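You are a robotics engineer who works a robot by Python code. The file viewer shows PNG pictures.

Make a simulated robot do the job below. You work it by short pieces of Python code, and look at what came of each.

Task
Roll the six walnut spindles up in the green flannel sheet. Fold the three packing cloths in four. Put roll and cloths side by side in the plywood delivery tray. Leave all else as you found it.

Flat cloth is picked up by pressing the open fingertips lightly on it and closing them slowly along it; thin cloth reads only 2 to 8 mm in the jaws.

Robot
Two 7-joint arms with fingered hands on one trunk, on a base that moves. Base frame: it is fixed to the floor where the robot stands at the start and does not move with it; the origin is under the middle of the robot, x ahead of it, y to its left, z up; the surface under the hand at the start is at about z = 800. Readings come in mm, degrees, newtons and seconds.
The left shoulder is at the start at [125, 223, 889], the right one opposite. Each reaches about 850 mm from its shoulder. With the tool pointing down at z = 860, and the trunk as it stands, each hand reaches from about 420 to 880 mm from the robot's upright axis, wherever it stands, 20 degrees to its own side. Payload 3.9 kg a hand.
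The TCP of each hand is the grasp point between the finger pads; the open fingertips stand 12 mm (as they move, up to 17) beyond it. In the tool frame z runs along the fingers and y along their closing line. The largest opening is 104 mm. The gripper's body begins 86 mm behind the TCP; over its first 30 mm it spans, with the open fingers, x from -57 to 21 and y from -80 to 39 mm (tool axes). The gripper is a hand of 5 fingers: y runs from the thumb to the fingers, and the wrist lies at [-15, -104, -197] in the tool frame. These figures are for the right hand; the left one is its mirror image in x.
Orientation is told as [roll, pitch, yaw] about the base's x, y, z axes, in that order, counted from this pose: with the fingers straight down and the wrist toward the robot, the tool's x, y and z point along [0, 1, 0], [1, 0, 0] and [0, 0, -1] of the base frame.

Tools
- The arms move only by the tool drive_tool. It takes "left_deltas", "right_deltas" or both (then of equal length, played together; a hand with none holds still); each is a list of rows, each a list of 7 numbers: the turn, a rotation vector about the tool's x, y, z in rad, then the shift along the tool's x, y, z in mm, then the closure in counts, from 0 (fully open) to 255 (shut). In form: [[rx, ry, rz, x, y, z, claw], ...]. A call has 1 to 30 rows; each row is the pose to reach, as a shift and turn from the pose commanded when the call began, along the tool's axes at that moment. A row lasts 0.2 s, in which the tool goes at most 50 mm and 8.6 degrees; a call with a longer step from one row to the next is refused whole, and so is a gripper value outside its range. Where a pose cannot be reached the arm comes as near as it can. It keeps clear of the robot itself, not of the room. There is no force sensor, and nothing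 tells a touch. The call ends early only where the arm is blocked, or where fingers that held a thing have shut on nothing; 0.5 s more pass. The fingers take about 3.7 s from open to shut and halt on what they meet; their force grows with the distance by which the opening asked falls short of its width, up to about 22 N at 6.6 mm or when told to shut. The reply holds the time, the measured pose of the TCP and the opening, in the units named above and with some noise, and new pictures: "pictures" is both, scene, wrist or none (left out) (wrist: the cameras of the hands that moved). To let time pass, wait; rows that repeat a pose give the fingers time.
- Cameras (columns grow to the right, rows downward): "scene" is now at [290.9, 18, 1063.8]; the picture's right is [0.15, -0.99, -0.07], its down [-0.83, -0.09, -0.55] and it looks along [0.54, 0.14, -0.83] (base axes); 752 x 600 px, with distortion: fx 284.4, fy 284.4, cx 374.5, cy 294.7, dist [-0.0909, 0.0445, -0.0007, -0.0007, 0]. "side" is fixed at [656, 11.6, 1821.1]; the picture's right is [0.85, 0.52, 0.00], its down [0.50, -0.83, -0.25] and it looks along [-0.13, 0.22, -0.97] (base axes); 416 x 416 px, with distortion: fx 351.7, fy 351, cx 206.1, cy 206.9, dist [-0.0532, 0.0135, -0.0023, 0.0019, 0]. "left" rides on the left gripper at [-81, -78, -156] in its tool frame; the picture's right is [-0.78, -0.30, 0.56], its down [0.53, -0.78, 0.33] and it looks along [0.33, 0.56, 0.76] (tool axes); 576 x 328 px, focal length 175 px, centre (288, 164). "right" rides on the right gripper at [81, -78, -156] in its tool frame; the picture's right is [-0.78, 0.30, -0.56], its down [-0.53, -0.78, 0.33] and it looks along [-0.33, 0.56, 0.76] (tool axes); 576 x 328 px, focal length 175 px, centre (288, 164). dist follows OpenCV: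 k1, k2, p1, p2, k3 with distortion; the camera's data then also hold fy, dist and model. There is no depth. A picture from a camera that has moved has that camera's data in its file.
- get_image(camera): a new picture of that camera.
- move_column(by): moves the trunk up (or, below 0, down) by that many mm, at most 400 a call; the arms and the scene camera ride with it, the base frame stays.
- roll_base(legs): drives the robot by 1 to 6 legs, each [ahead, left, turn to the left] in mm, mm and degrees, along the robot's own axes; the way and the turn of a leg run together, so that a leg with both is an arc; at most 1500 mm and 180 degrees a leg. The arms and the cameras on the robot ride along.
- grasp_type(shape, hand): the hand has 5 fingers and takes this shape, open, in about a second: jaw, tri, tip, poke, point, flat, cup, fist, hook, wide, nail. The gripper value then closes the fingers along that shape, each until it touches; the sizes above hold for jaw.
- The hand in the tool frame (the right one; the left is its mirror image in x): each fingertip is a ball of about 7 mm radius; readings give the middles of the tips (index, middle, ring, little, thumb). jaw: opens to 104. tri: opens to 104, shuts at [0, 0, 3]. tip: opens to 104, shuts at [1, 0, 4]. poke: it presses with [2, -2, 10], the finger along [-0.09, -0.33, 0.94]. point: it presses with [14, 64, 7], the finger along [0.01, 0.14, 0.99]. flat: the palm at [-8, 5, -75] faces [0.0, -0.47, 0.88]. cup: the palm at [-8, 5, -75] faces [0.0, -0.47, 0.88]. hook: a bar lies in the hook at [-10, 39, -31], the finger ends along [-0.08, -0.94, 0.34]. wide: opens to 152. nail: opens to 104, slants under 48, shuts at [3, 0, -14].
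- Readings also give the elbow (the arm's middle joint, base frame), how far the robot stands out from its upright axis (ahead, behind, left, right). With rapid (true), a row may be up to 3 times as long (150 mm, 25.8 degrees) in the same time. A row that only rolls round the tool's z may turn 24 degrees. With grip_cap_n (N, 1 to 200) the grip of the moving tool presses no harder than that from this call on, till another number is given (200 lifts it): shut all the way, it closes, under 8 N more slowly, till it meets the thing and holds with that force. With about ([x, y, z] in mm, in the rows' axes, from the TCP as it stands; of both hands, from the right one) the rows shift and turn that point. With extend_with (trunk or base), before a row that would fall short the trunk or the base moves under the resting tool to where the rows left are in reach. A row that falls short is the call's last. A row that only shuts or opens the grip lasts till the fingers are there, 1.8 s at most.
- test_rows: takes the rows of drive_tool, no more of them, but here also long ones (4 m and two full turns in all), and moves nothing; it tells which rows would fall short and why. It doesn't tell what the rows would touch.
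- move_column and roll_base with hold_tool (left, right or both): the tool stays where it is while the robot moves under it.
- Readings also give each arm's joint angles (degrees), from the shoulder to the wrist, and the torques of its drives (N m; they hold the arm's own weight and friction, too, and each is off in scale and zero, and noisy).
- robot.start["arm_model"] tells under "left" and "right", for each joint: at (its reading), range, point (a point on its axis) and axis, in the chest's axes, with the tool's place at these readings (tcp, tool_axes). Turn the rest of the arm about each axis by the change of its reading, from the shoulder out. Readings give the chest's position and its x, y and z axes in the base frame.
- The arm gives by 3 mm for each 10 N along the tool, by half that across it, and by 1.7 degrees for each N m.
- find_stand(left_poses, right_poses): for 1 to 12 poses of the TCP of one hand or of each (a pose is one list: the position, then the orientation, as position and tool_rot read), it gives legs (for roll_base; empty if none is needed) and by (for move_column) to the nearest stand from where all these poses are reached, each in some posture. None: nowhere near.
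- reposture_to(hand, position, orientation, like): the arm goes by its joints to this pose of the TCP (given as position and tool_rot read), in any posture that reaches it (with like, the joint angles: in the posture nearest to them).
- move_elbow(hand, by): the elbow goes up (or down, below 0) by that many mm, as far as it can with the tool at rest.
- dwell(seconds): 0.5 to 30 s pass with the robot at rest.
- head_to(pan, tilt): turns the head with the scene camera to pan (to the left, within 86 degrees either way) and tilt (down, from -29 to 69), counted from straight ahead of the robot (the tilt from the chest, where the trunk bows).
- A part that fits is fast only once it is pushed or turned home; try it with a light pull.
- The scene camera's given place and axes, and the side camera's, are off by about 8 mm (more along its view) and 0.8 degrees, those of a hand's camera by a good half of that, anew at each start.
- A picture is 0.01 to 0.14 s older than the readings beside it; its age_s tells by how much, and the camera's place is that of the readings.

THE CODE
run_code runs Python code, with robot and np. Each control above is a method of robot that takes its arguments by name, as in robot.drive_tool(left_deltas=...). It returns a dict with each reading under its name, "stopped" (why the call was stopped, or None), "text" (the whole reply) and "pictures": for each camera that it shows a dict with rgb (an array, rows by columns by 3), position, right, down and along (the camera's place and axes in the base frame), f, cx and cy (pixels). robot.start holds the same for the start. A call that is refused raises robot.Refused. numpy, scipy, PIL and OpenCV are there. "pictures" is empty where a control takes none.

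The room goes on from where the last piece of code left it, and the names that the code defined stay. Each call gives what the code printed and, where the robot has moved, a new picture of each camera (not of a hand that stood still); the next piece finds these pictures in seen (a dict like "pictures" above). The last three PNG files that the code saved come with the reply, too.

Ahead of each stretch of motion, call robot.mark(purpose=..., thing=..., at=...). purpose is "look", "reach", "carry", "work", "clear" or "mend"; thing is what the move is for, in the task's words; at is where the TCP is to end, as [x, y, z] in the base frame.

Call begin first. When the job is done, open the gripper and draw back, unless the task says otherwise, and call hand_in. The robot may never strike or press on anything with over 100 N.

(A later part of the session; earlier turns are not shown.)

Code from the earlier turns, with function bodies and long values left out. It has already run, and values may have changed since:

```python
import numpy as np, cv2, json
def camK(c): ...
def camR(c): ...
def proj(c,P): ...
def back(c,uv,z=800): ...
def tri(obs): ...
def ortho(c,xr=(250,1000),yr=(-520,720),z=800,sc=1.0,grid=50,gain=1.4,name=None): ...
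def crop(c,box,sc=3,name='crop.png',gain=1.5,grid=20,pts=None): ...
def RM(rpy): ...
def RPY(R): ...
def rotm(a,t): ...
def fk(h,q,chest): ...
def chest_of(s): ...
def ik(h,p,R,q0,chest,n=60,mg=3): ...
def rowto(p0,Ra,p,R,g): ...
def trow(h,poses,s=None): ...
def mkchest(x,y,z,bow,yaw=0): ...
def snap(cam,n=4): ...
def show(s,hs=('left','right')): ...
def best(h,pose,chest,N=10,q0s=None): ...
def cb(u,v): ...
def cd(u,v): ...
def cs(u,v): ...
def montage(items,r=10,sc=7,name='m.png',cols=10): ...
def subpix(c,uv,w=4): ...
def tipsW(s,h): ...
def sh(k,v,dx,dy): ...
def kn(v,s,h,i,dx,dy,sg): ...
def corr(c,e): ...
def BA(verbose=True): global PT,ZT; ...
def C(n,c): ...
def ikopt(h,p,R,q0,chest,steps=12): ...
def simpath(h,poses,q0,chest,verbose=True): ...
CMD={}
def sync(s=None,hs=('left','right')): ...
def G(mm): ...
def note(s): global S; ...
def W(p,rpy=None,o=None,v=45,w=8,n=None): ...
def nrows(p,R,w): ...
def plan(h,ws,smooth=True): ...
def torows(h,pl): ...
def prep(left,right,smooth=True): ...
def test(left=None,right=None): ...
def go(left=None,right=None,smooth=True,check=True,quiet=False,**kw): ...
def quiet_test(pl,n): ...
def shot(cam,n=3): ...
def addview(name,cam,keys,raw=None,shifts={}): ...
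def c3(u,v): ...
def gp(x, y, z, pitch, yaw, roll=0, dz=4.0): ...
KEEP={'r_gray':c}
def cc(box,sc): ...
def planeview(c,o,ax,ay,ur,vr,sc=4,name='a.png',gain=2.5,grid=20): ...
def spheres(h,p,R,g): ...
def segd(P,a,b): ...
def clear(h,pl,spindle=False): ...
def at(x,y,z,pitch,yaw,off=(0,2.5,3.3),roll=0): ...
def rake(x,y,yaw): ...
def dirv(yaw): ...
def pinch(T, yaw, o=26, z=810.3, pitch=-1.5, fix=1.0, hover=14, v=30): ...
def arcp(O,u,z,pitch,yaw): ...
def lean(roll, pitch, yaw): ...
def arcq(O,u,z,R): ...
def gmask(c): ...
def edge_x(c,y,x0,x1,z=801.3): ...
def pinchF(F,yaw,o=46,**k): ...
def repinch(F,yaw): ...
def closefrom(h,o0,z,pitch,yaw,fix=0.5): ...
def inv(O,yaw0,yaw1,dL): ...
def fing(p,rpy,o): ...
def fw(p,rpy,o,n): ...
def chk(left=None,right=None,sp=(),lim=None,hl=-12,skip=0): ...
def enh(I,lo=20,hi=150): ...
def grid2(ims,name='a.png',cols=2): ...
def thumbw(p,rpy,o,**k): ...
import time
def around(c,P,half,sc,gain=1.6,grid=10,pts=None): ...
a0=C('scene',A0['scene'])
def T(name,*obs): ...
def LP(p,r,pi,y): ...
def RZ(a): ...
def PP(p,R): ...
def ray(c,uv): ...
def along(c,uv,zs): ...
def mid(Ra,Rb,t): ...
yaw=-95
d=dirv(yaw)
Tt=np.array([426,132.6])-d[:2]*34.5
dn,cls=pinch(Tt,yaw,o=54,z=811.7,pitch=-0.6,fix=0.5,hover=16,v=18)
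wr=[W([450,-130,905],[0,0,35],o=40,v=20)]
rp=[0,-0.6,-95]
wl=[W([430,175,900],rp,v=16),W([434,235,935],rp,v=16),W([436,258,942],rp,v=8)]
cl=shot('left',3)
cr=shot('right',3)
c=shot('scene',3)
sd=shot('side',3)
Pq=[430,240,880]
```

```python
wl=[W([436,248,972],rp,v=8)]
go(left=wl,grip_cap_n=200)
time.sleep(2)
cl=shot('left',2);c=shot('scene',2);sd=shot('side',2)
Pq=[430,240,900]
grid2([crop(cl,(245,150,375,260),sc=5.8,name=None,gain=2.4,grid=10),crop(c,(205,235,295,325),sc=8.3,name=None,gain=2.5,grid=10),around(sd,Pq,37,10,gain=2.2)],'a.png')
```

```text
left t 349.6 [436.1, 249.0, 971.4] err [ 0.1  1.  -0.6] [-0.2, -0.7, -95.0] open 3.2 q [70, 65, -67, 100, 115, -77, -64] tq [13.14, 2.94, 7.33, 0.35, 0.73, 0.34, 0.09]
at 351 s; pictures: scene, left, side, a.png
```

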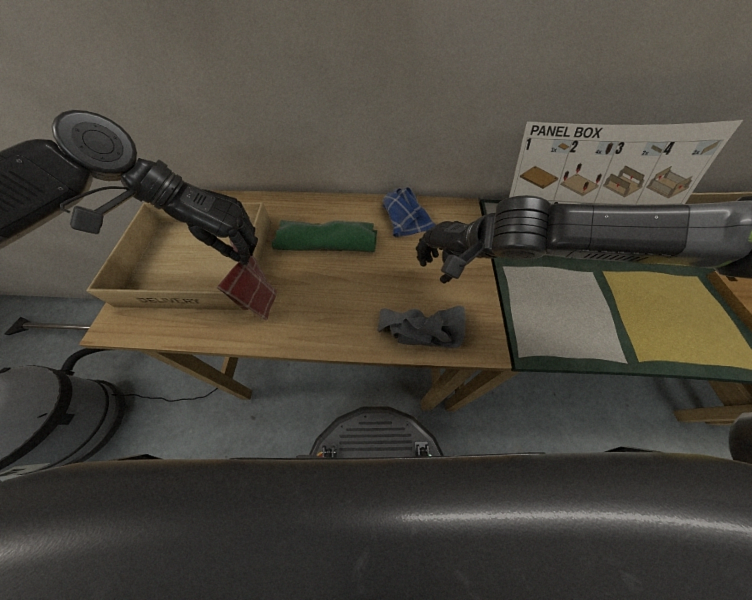

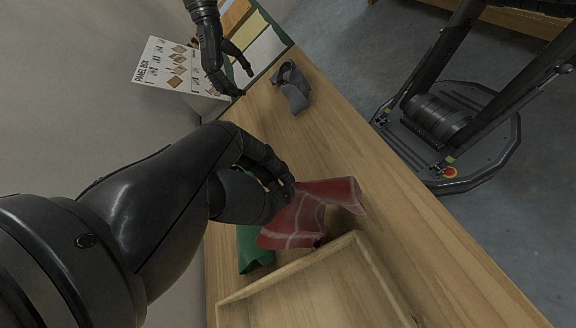

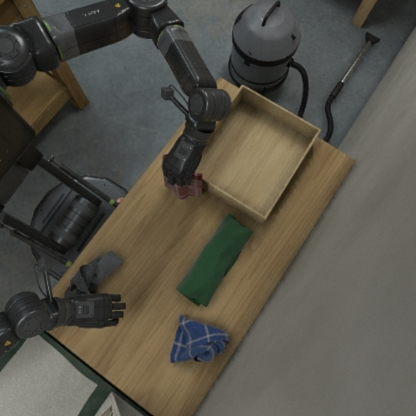

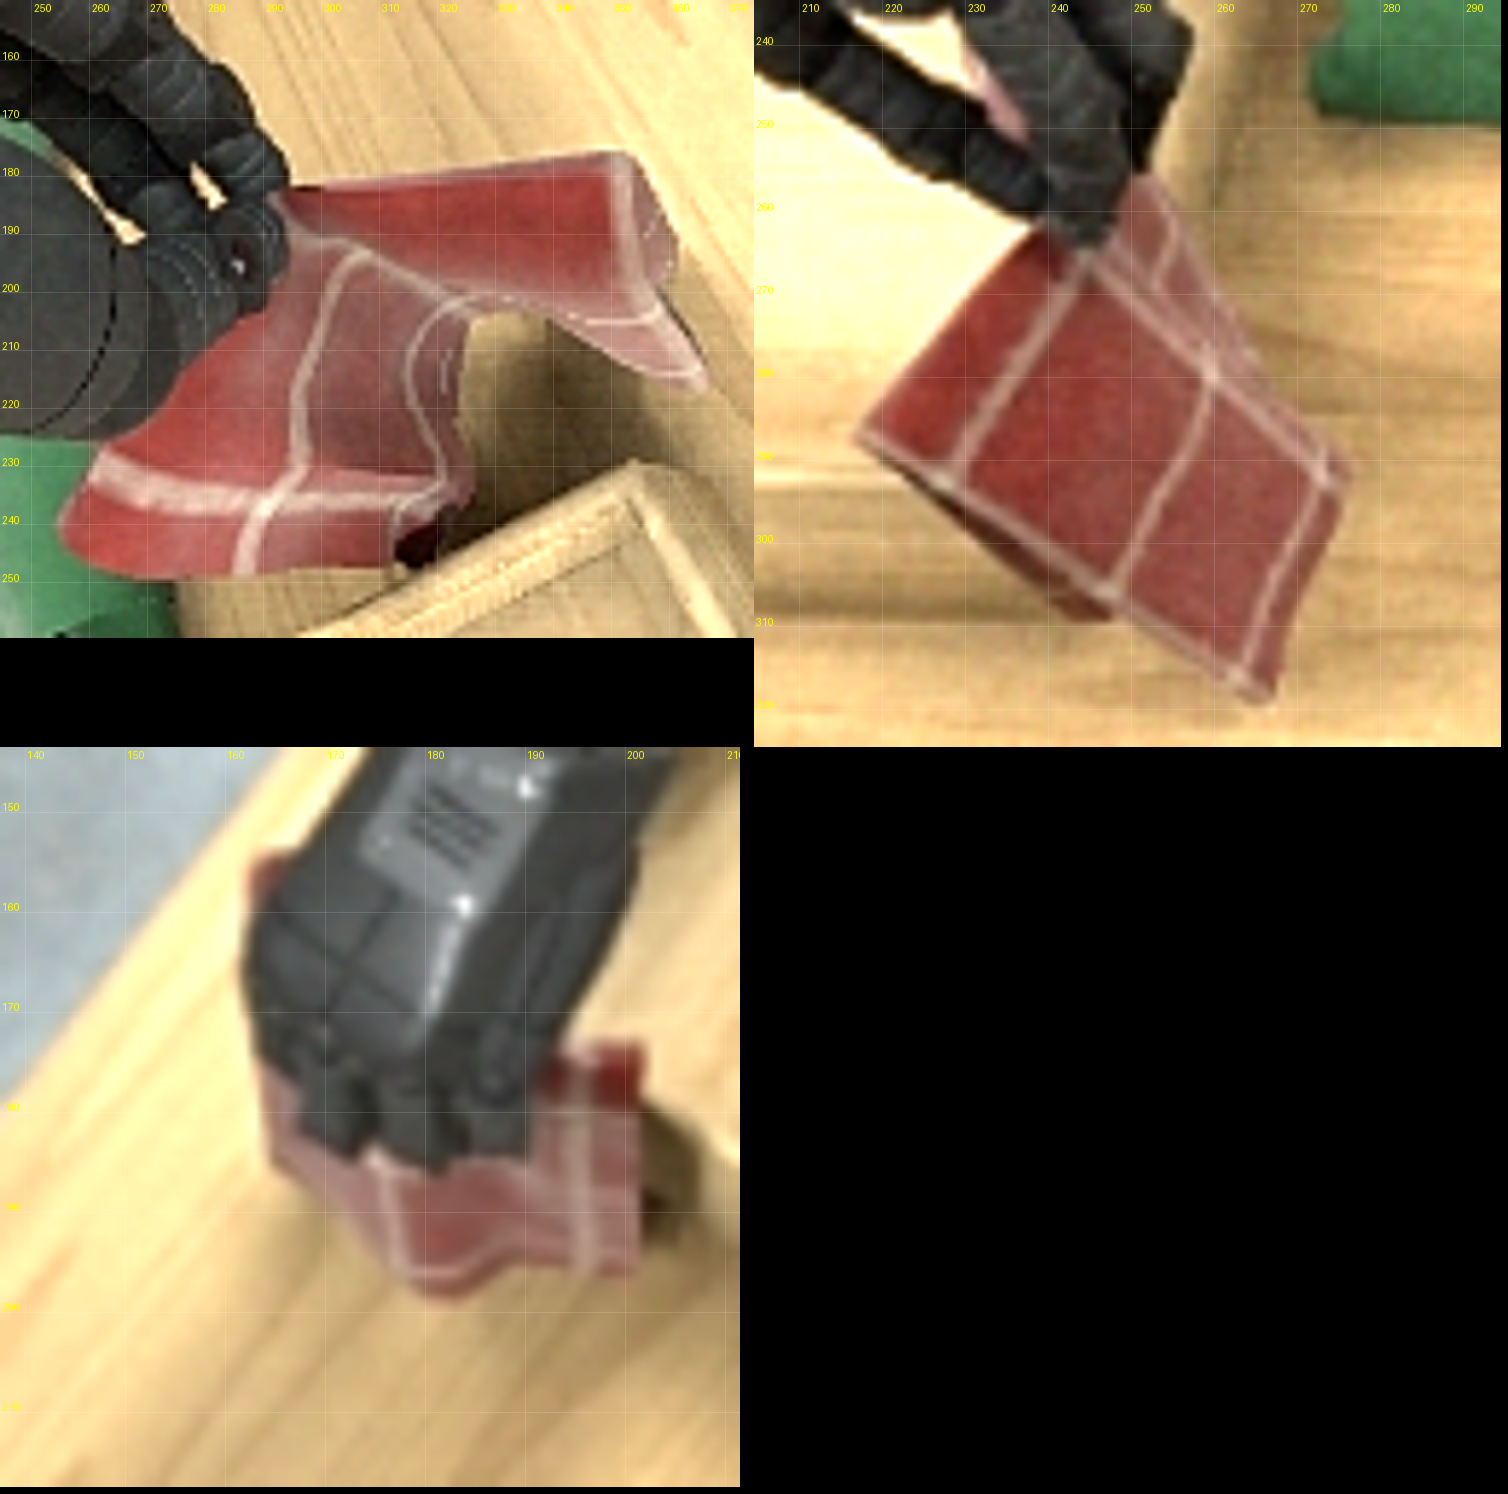

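```python
wl=[W([436,240,957],rp,n=2),W([435,185,920],rp,n=5)]
go(left=wl,grip_cap_n=200)
cl=shot('left',2);c=shot('scene',2);sd=shot('side',2)
Pq=[430,215,850]
grid2([crop(cl,(240,150,400,290),sc=4.7,name=None,gain=2.4,grid=10),crop(c,(225,245,315,335),sc=8.3,name=None,gain=2.5,grid=10),around(sd,Pq,37,10,gain=2.2),ortho(cl,xr=(330,550),yr=(120,340),z=802,sc=3.3,gain=2.2)],'a.png')
```

```text
left t 353.1 [436.1, 185.6, 919.4] err [ 1.1  0.6 -0.6] [-0.2, -0.7, -95.0] open 3.2 q [67, 58, -72, 103, 108, -68, -58] tq [12.94, 2.88, 6.98, 0.78, 0.52, 0.55, 0.08]
at 353 s; pictures: scene, left, side, a.png
```

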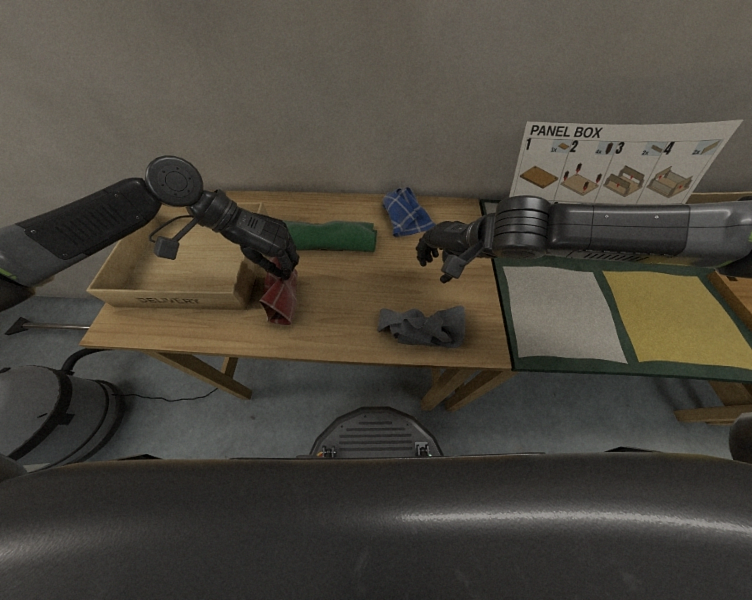

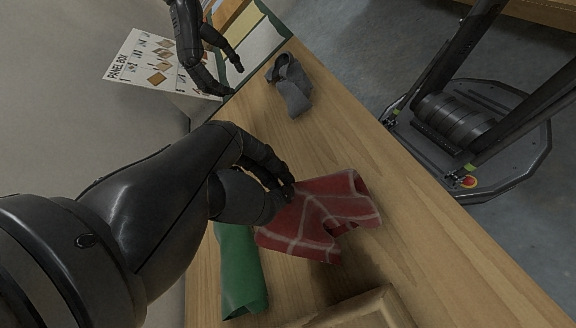

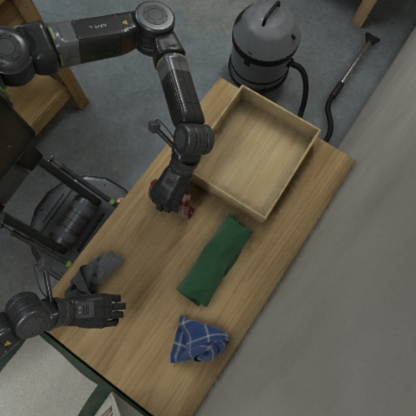

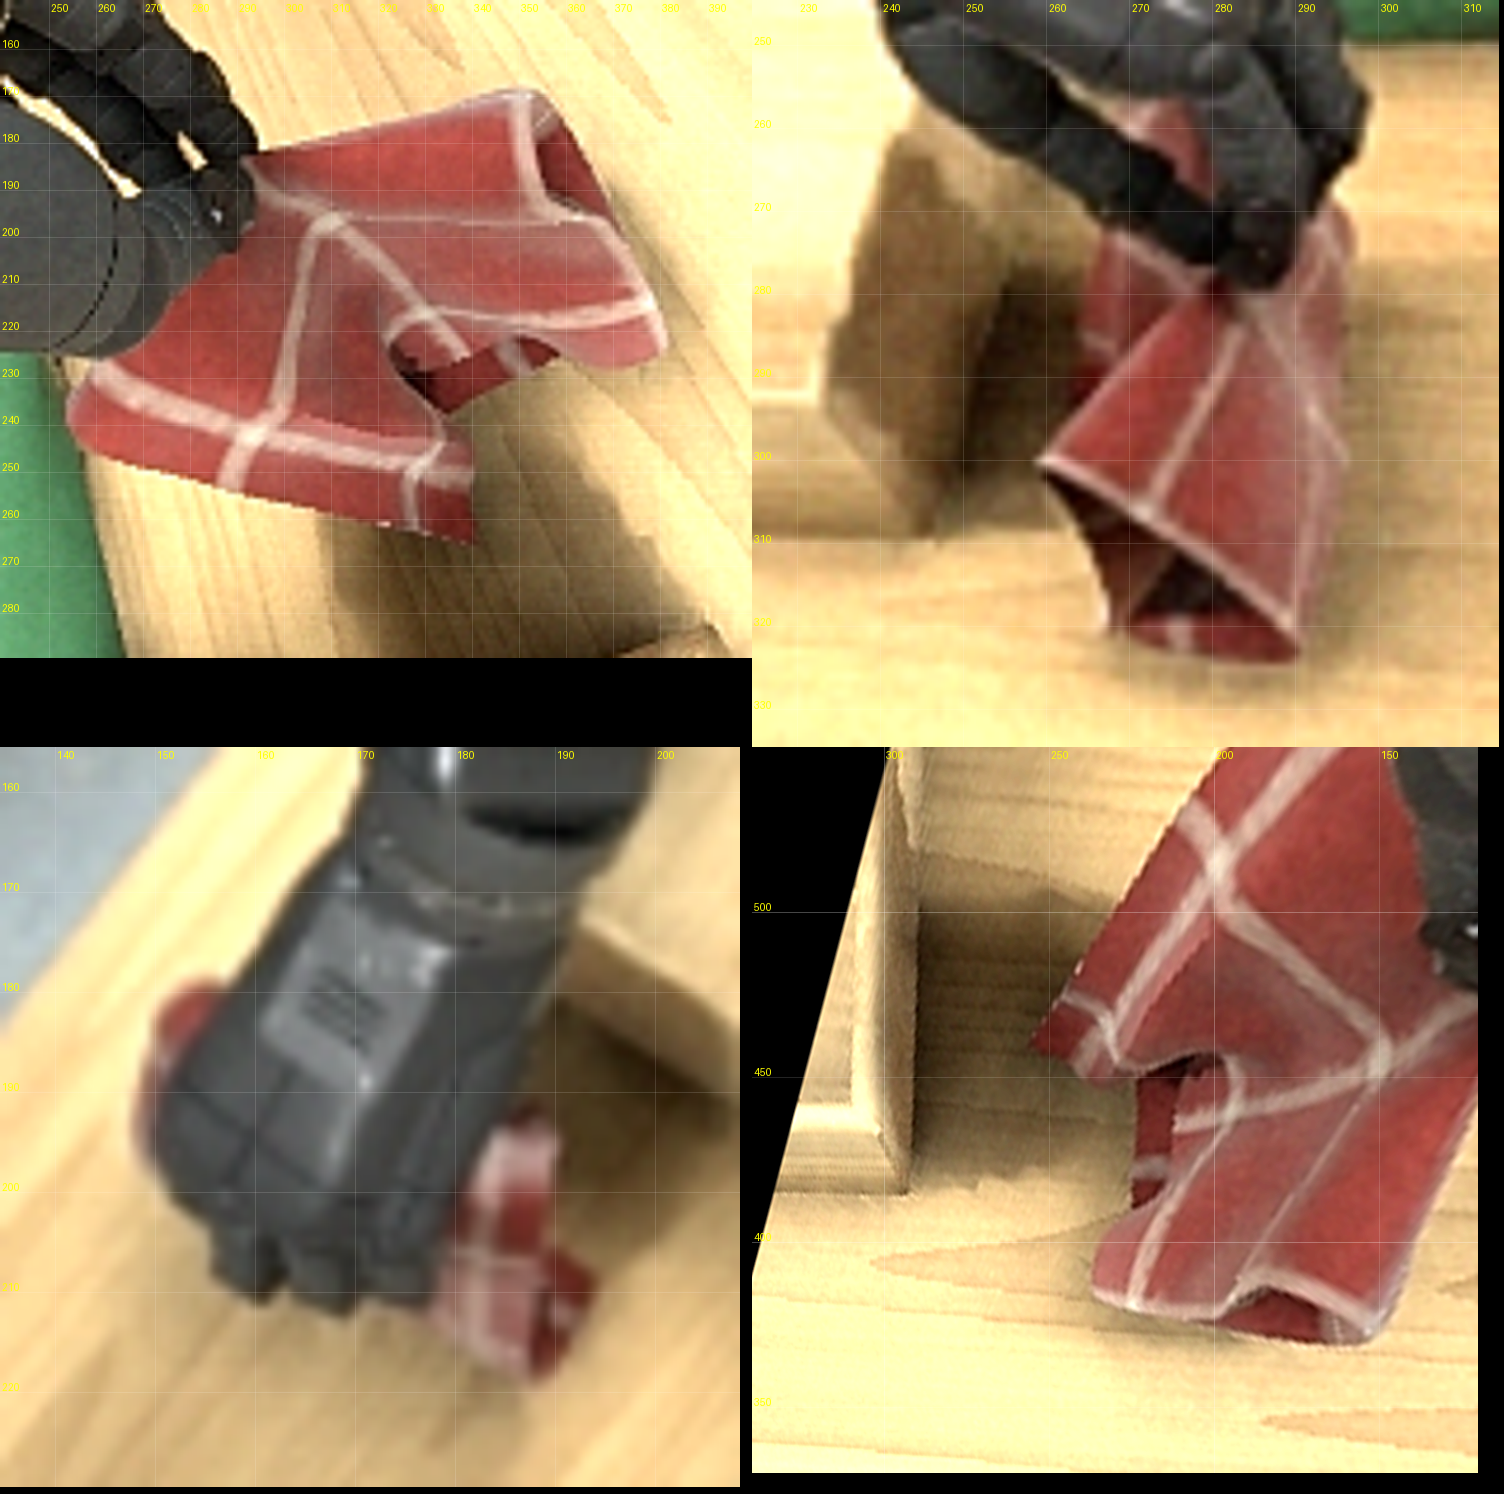

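```python
wl=[W([435,203,918],rp,n=2),W([435,195,905],[0,3,-95],n=2),W([431,135,845],[0,22,-95],n=6),W([429,121,826],[0,28,-95],n=3)]
if chk(left=wl):
    go(left=wl,grip_cap_n=200)
    cl=shot('left',2);c=shot('scene',2);sd=shot('side',2);cr=shot('right',2)
    Pq=[430,165,810]
    grid2([crop(cl,(226,128,426,328),sc=3.7,name=None,gain=2.4,grid=10),crop(c,(250,250,340,340),sc=8.3,name=None,gain=2.5,grid=10),crop(cr,(60,0,260,140),sc=3.7,name=None,gain=2.2),ortho(cl,xr=(330,550),yr=(60,280),z=802,sc=3.3,gain=2.2)],'a.png')
```

```text
left {'tray': (82.1, 2), 'wall': (315.8, 1), 'table': (11.3, 13)}
hands 144 
13 rows: every row is in reach
left t 356.9 [429.5, 121.7, 825.5] err [ 0.5  0.7 -0.5] [-0.1, 27.6, -94.9] open 3.2 q [70, 35, -88, 101, 75, -75, -29] tq [14.74, 1.41, 6.34, 1.39, 0.01, 0.32, 0.01]
at 357 s; pictures: scene, left, side, a.png
```

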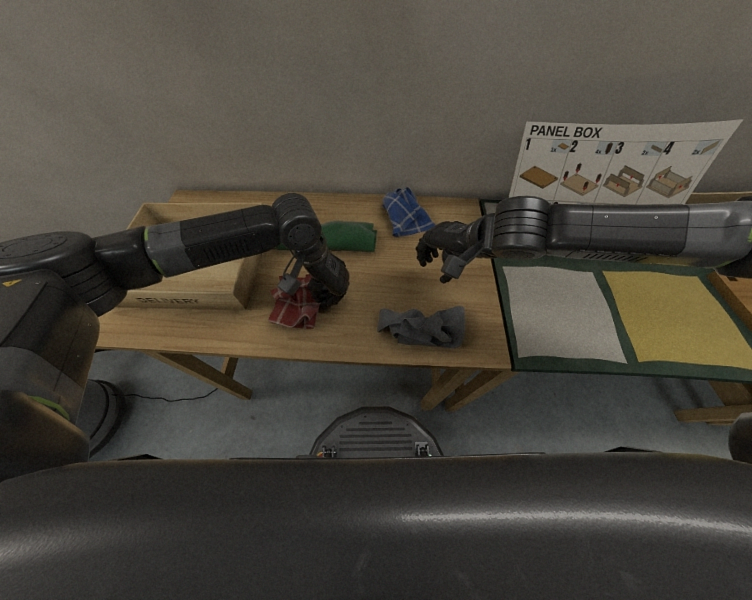

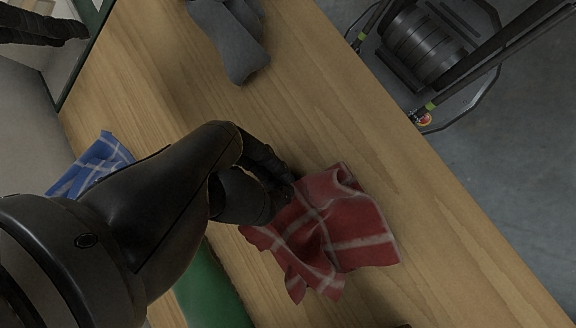

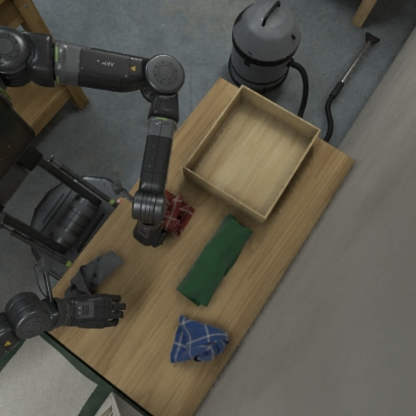

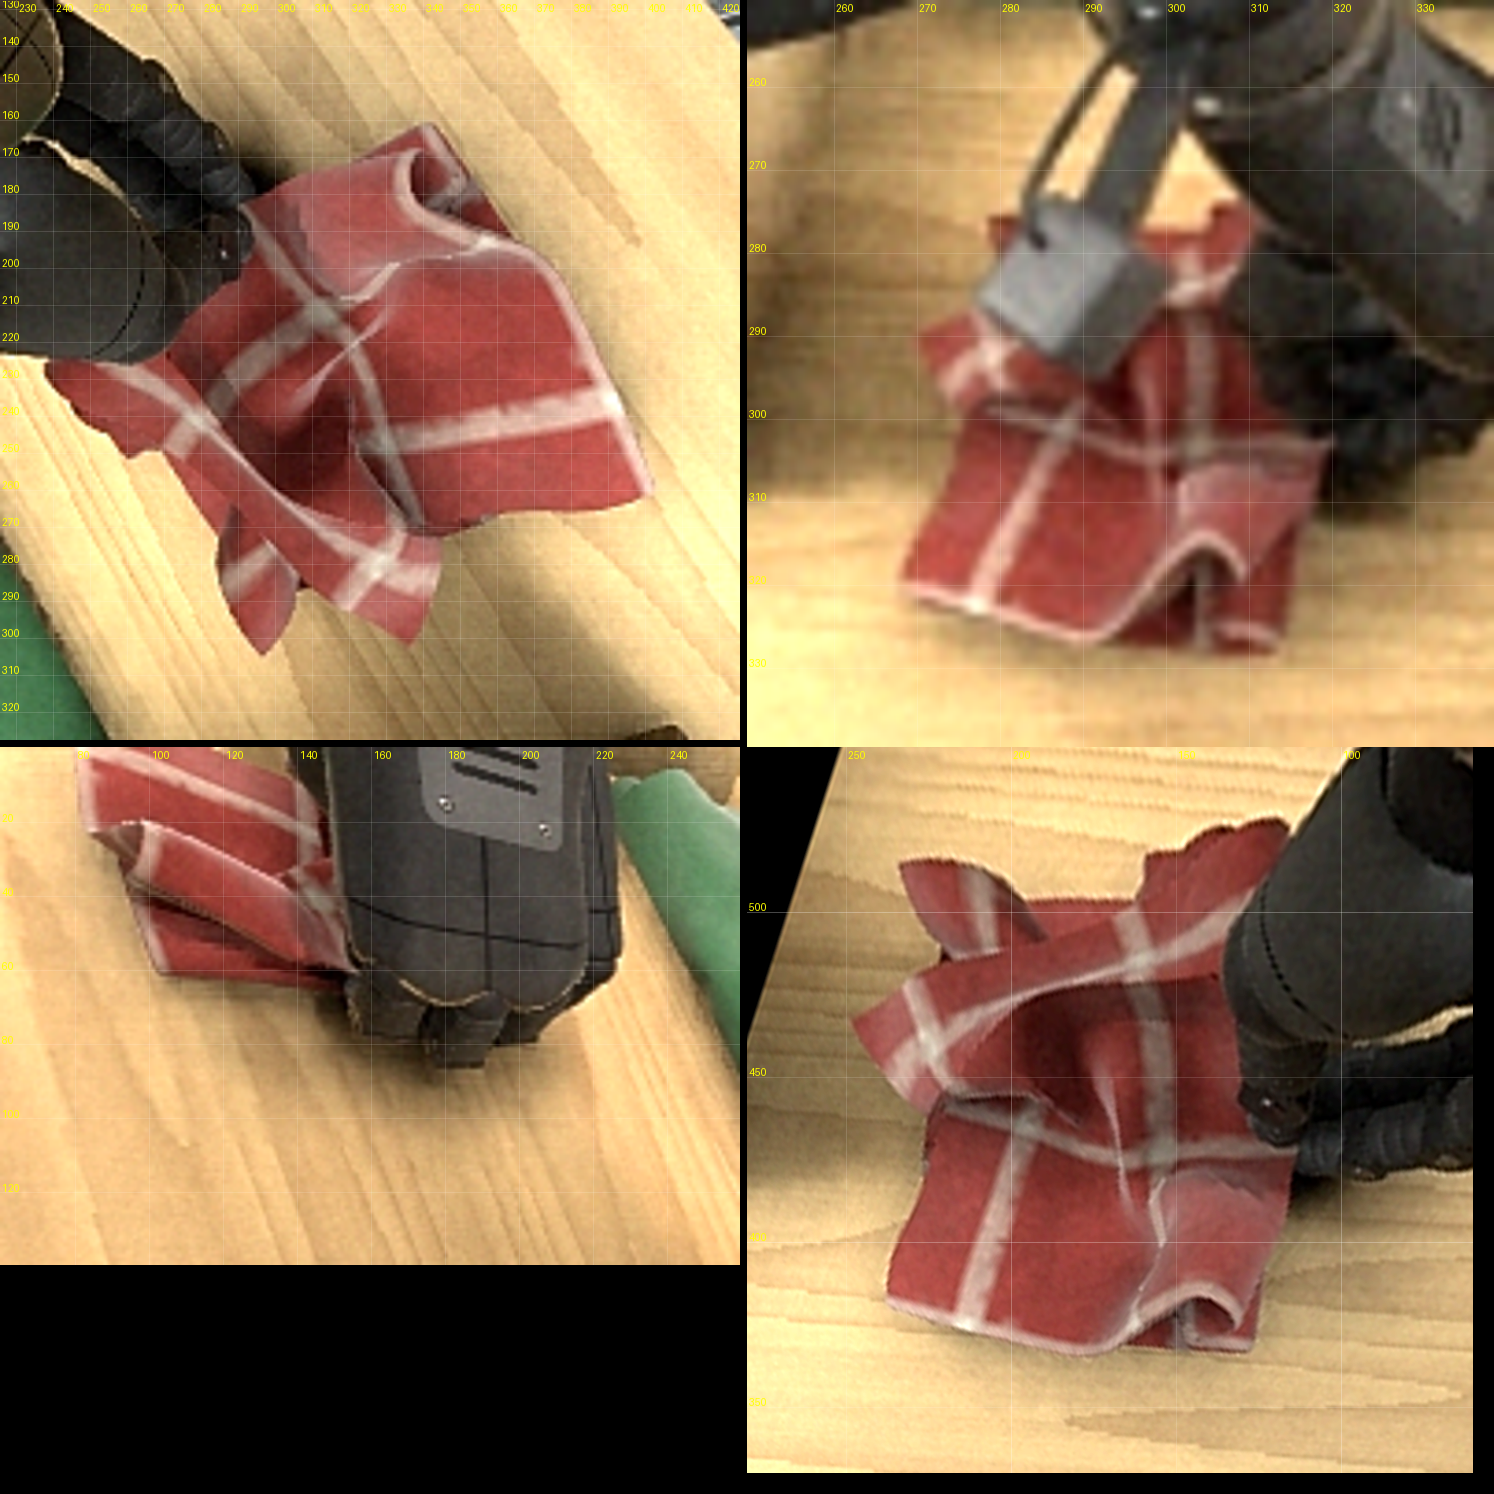

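```python
R28=[0,24,-95]
wl=[W([428,112,825],R28,n=2),W([428,110,826],R28,o=22,n=3),W([426,78,826],[0,12,-95],o=22,n=3),W([428,74,850],[0,5,-95],o=26,n=2),W([450,95,915],[0,0,-85],o=40,n=3)]
if chk(left=wl):
    robot.mark(purpose="clear",thing="red packing cloth",at=[450,95,915])
    go(left=wl,grip_cap_n=200)
    cl=shot('left',2);c=shot('scene',2);sd=shot('side',2);cr=shot('right',2)
    grid2([crop(cl,(276,128,476,328),sc=3.7,name=None,gain=2.2,grid=10),crop(c,(250,250,340,340),sc=8.3,name=None,gain=2.5,grid=10),crop(cr,(60,0,260,140),sc=3.7,name=None,gain=2.2),ortho(cl,xr=(330,550),yr=(60,280),z=802,sc=3.3,gain=2.2)],'a.png')
```

```text
left {'tray': (154.7, 5), 'wall': (309.1, 13), 'table': (7.0, 5)}
hands 114 
13 rows: every row is in reach
left t 361.1 [450.9, 96.4, 915.1] err [0.9 1.4 0.1] [0.0, -0.2, -85.0] open 40.1 q [67, 47, -73, 105, 94, -61, -34] tq [14.73, 1.48, 7.0, 0.96, 0.33, 0.69, 0.02]
at 361 s; pictures: scene, left, side, a.png
```

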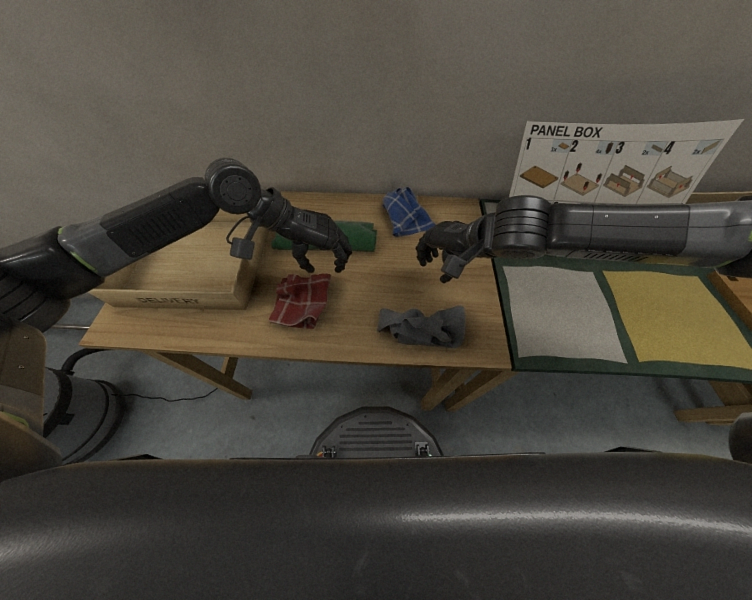

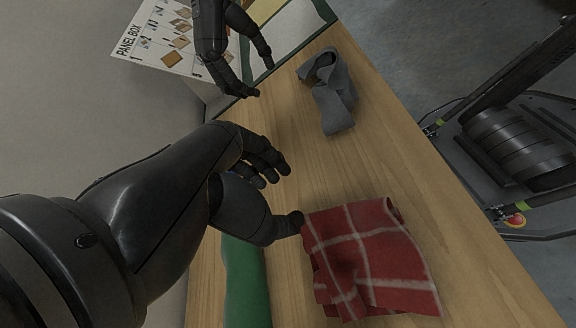

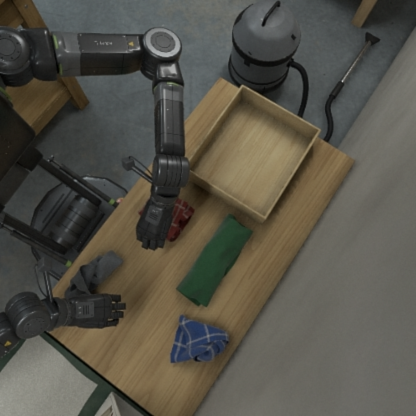

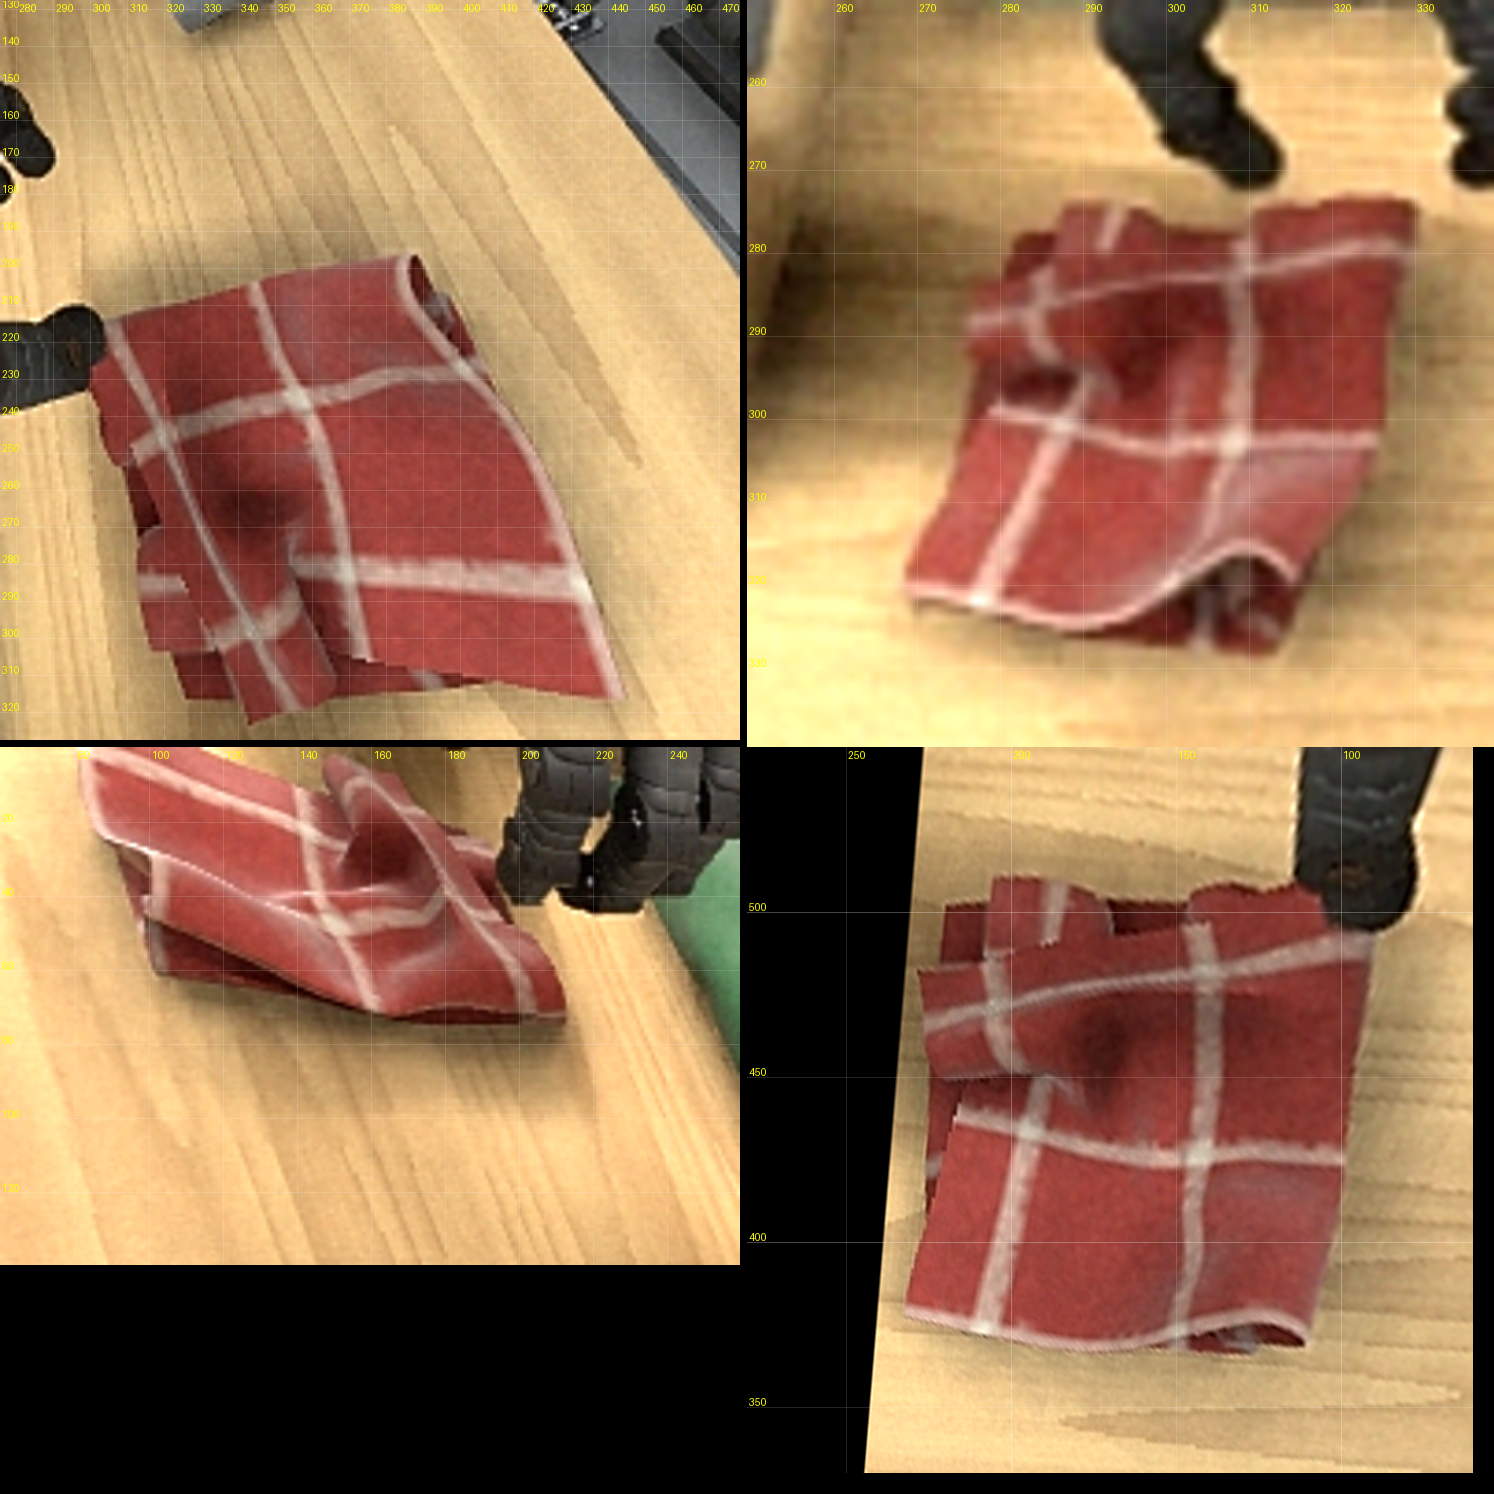

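```python
KEEP['l_g4']=cl;KEEP['r_g4']=cr;KEEP['scene361']=c;KEEP['side361']=sd
grid2([crop(cr,(100,135,265,328),sc=3.9,name=None,gain=2.4,grid=10),crop(cl,(280,35,385,145),sc=6.8,name=None,gain=2.4,grid=10),crop(c,(370,290,475,360),sc=7,name=None,gain=2.6,grid=10),crop(sd,(55,240,135,325),sc=8.8,name=None,gain=2.2,grid=10)],'a.png')
grid2([crop(KEEP['r_gray'],(0,110,210,328),sc=3.4,name=None,gain=1.6,grid=10),crop(a0,(430,320,730,520),sc=2.5,name=None,gain=1.8,grid=20),crop(KEEP['r_all'],(120,170,250,280),sc=5.7,name=None,gain=2.2,grid=10),crop(KEEP['l_red'],(260,208,530,328),sc=2.7,name=None,gain=2.2,grid=20)],'b.png')
```

```text
at 361 s; pictures: a.png, b.png
```

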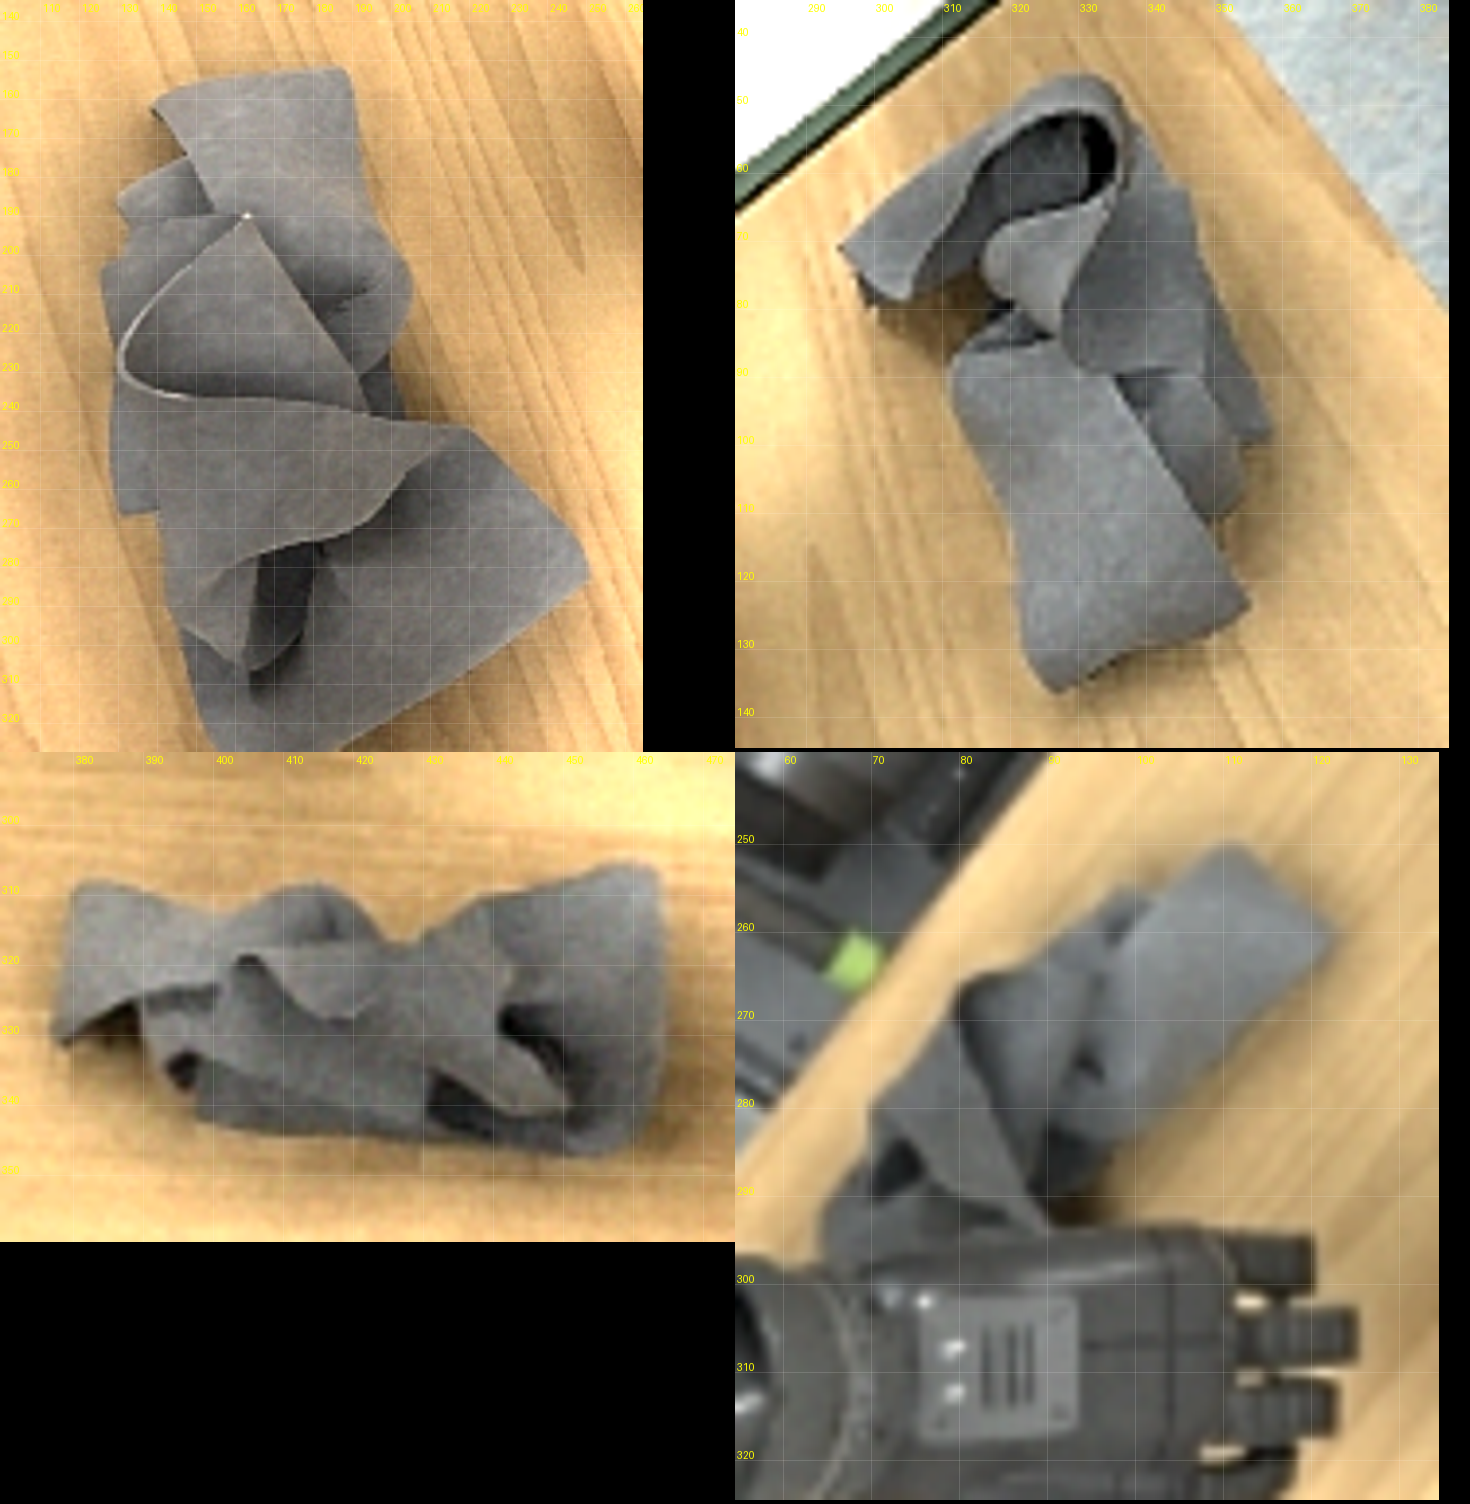

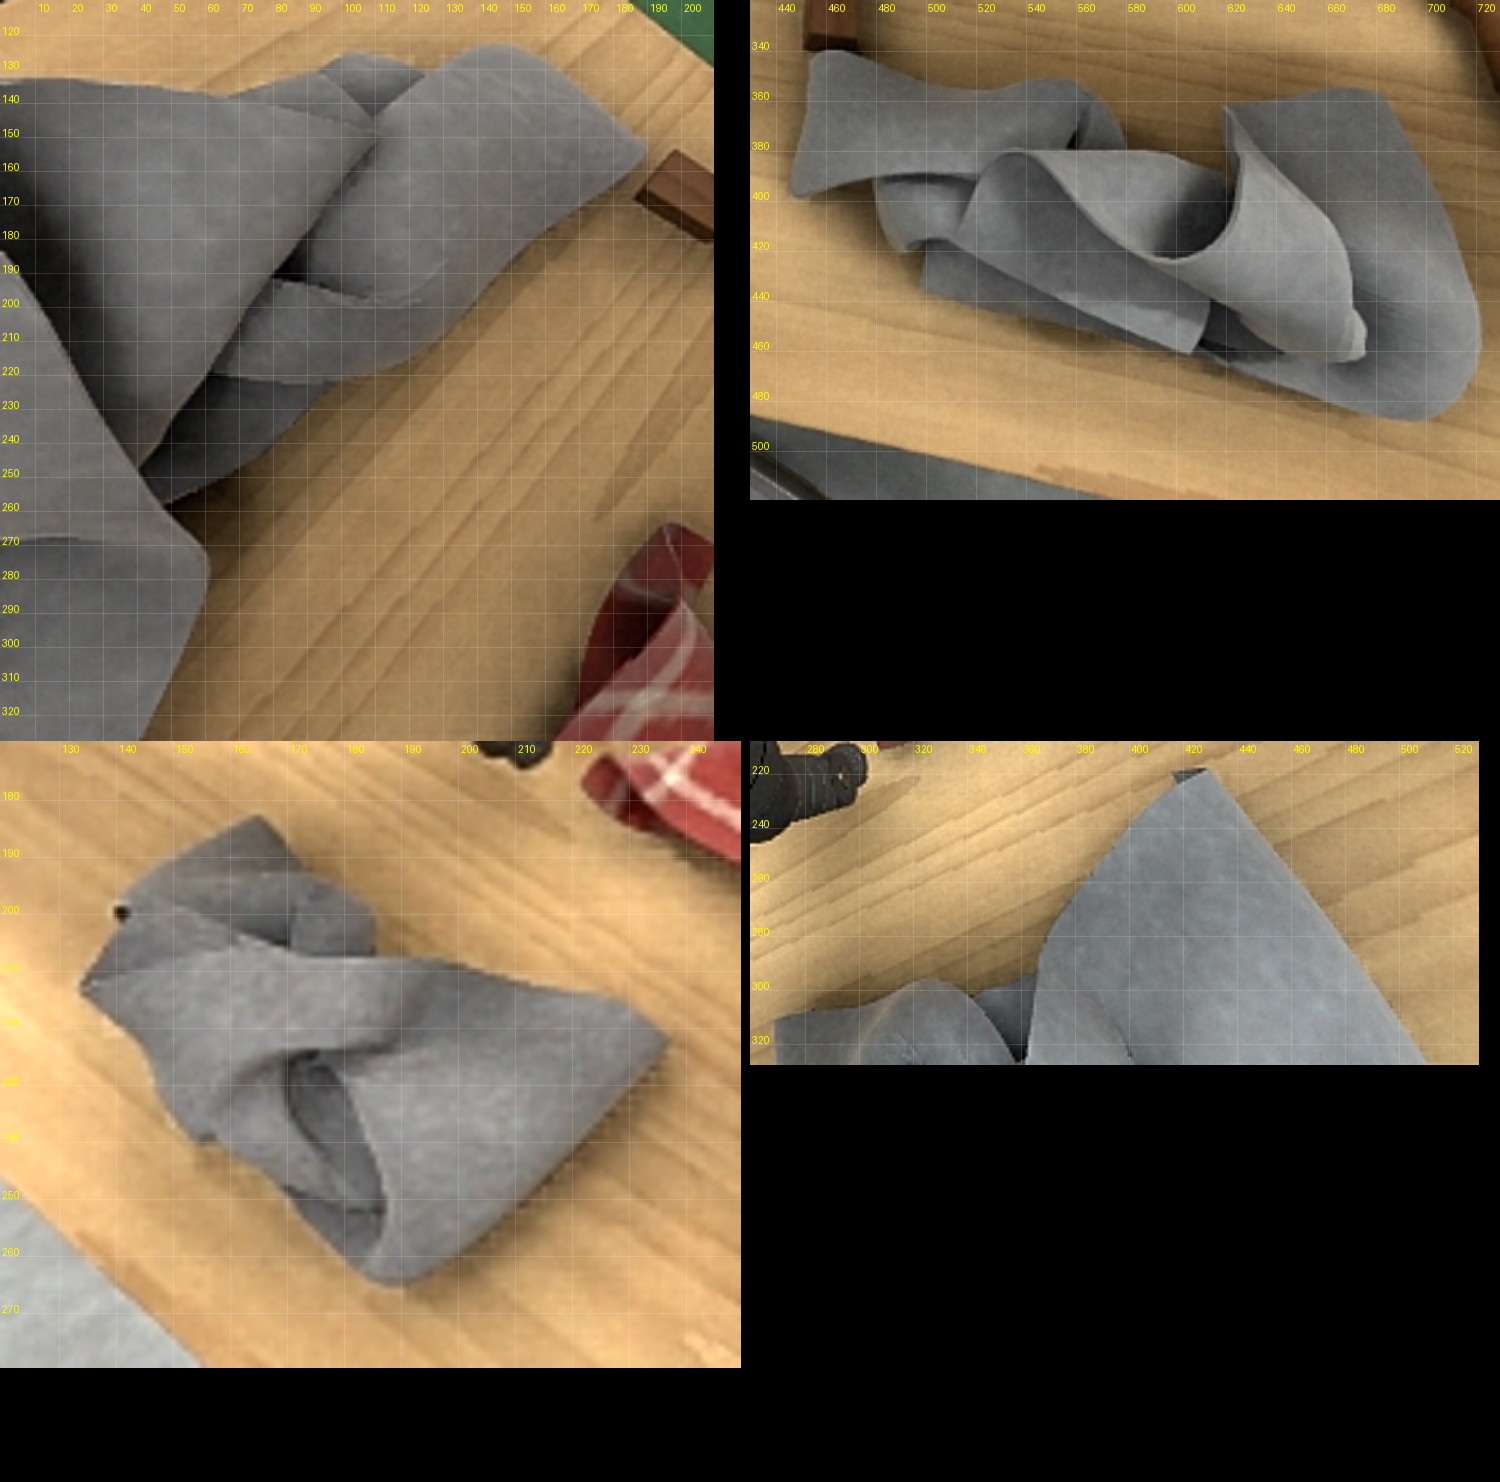

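```python
rg=KEEP['r_g4'];lg=KEEP['l_g4'];sc_=KEEP['scene361'];rgr=KEEP['r_gray']
T('apex',(rg,(163,190.5)),(a0,(537,380)),(sc_,(404,318.5)),(rgr,(111,149)))
T('bulge',(rg,(131,228)),(a0,(597,423)),(sc_,(415,328)))
T('bulge2',(rg,(131,228)),(sd,(79.5,267)))
T('Q',(rg,(131,266)),(a0,(606,461)),(lg,(346,63)))
T('far end',(rg,(220,244)),(a0,(619,362)),(sc_,(438,310.5)))
T('cone tip',(rg,(163,306)),(a0,(673,462)),(sc_,(450,341)))
# edge curve by epipolar matching between two views
A=[(163,190.5),(150,201),(138,214),(131,226),(134,233),(145,236.5),(160,237),(175,238),(190,240),(205,242)]
B=np.array([(537,380),(548,385),(560,398),(575,412),(588,421),(597,423),(608,421),(617,412),(622,400),(623,385),(621,372),(619,362)],float)
Bd=np.concatenate([np.linspace(B[i],B[i+1],8) for i in range(len(B)-1)])
for uv in A:
    rs=[tri([(rg,uv),(a0,tuple(b))]) for b in Bd];e=np.array([r[1][0] for r in rs])
    idx=[i for i in range(len(e)) if e[i]<0.6 and e[i]<=e[max(i-1,0)] and e[i]<=e[min(i+1,len(e)-1)]]
    print(uv,[(rs[i][0].round(0).tolist(),Bd[i].round().tolist()) for i in idx[::2]][:4])
robot.mark(purpose="reach",thing="grey packing cloth",at=[345,-105,845])
s=robot.grasp_type(shape='tip',hand='right');note(s);CMD['right'][2]=0
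print(s['right_fingertips'],s['right_opening'],s['right_position'],s['right_tool_rot'])
cr=shot('right',1);crop(cr,(150,60,450,328),sc=3,name='a.png',grid=0)
```

```text
apex [362.5 -68.1 859.2] [1.0, 1.1, 1.1, 0.9]
bulge [332.6 -88.1 880.2] [2.4, 2.0, 3.8]
bulge2 [334.  -92.9 883.7] [2.7, 2.7]
Q [ 319.5 -117.9  830.7] [1.4, 2.2, 1.6]
far end [ 389.4 -143.3  841.3] [0.6, 1.3, 0.7]
cone tip [ 326.2 -164.8  825.8] [0.3, 1.5, 1.3]
(163, 190.5) [([361.0, -69.0, 863.0], [539.0, 381.0])]
(150, 201) [([349.0, -75.0, 872.0], [558.0, 396.0]), ([348.0, -83.0, 919.0], [622.0, 378.0])]
(138, 214) [([339.0, -82.0, 876.0], [575.0, 412.0]), ([340.0, -87.0, 910.0], [622.0, 400.0])]
(131, 226) [([333.0, -89.0, 882.0], [597.0, 423.0]), ([333.0, -89.0, 884.0], [600.0, 422.0]), ([333.0, -90.0, 888.0], [605.0, 422.0]), ([333.0, -90.0, 890.0], [608.0, 421.0])]
(134, 233) []
(145, 236.5) [([337.0, -100.0, 865.0], [597.0, 423.0]), ([337.0, -100.0, 868.0], [600.0, 422.0]), ([337.0, -100.0, 872.0], [605.0, 422.0]), ([337.0, -100.0, 874.0], [608.0, 421.0])]
(160, 237) [([345.0, -106.0, 841.0], [582.0, 417.0])]
(175, 238) [([356.0, -114.0, 816.0], [573.0, 410.0])]
(190, 240) [([371.0, -127.0, 782.0], [564.0, 402.0]), ([363.0, -121.0, 868.0], [623.0, 385.0])]
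(205, 242) [([392.0, -144.0, 737.0], [557.0, 394.0]), ([375.0, -131.0, 856.0], [621.0, 374.0])]
[[0.9, 58.0, 1.6], [-9.0, -4.4, -44.8], [-24.6, -7.5, -51.5], [-37.2, -8.8, -56.9], [-0.2, -58.8, 2.2]] 93.4 [450.7, -129.1, 905.4] [-0.1, 0.3, 35.1]
at 362 s; pictures: scene, right, side, a.png
```

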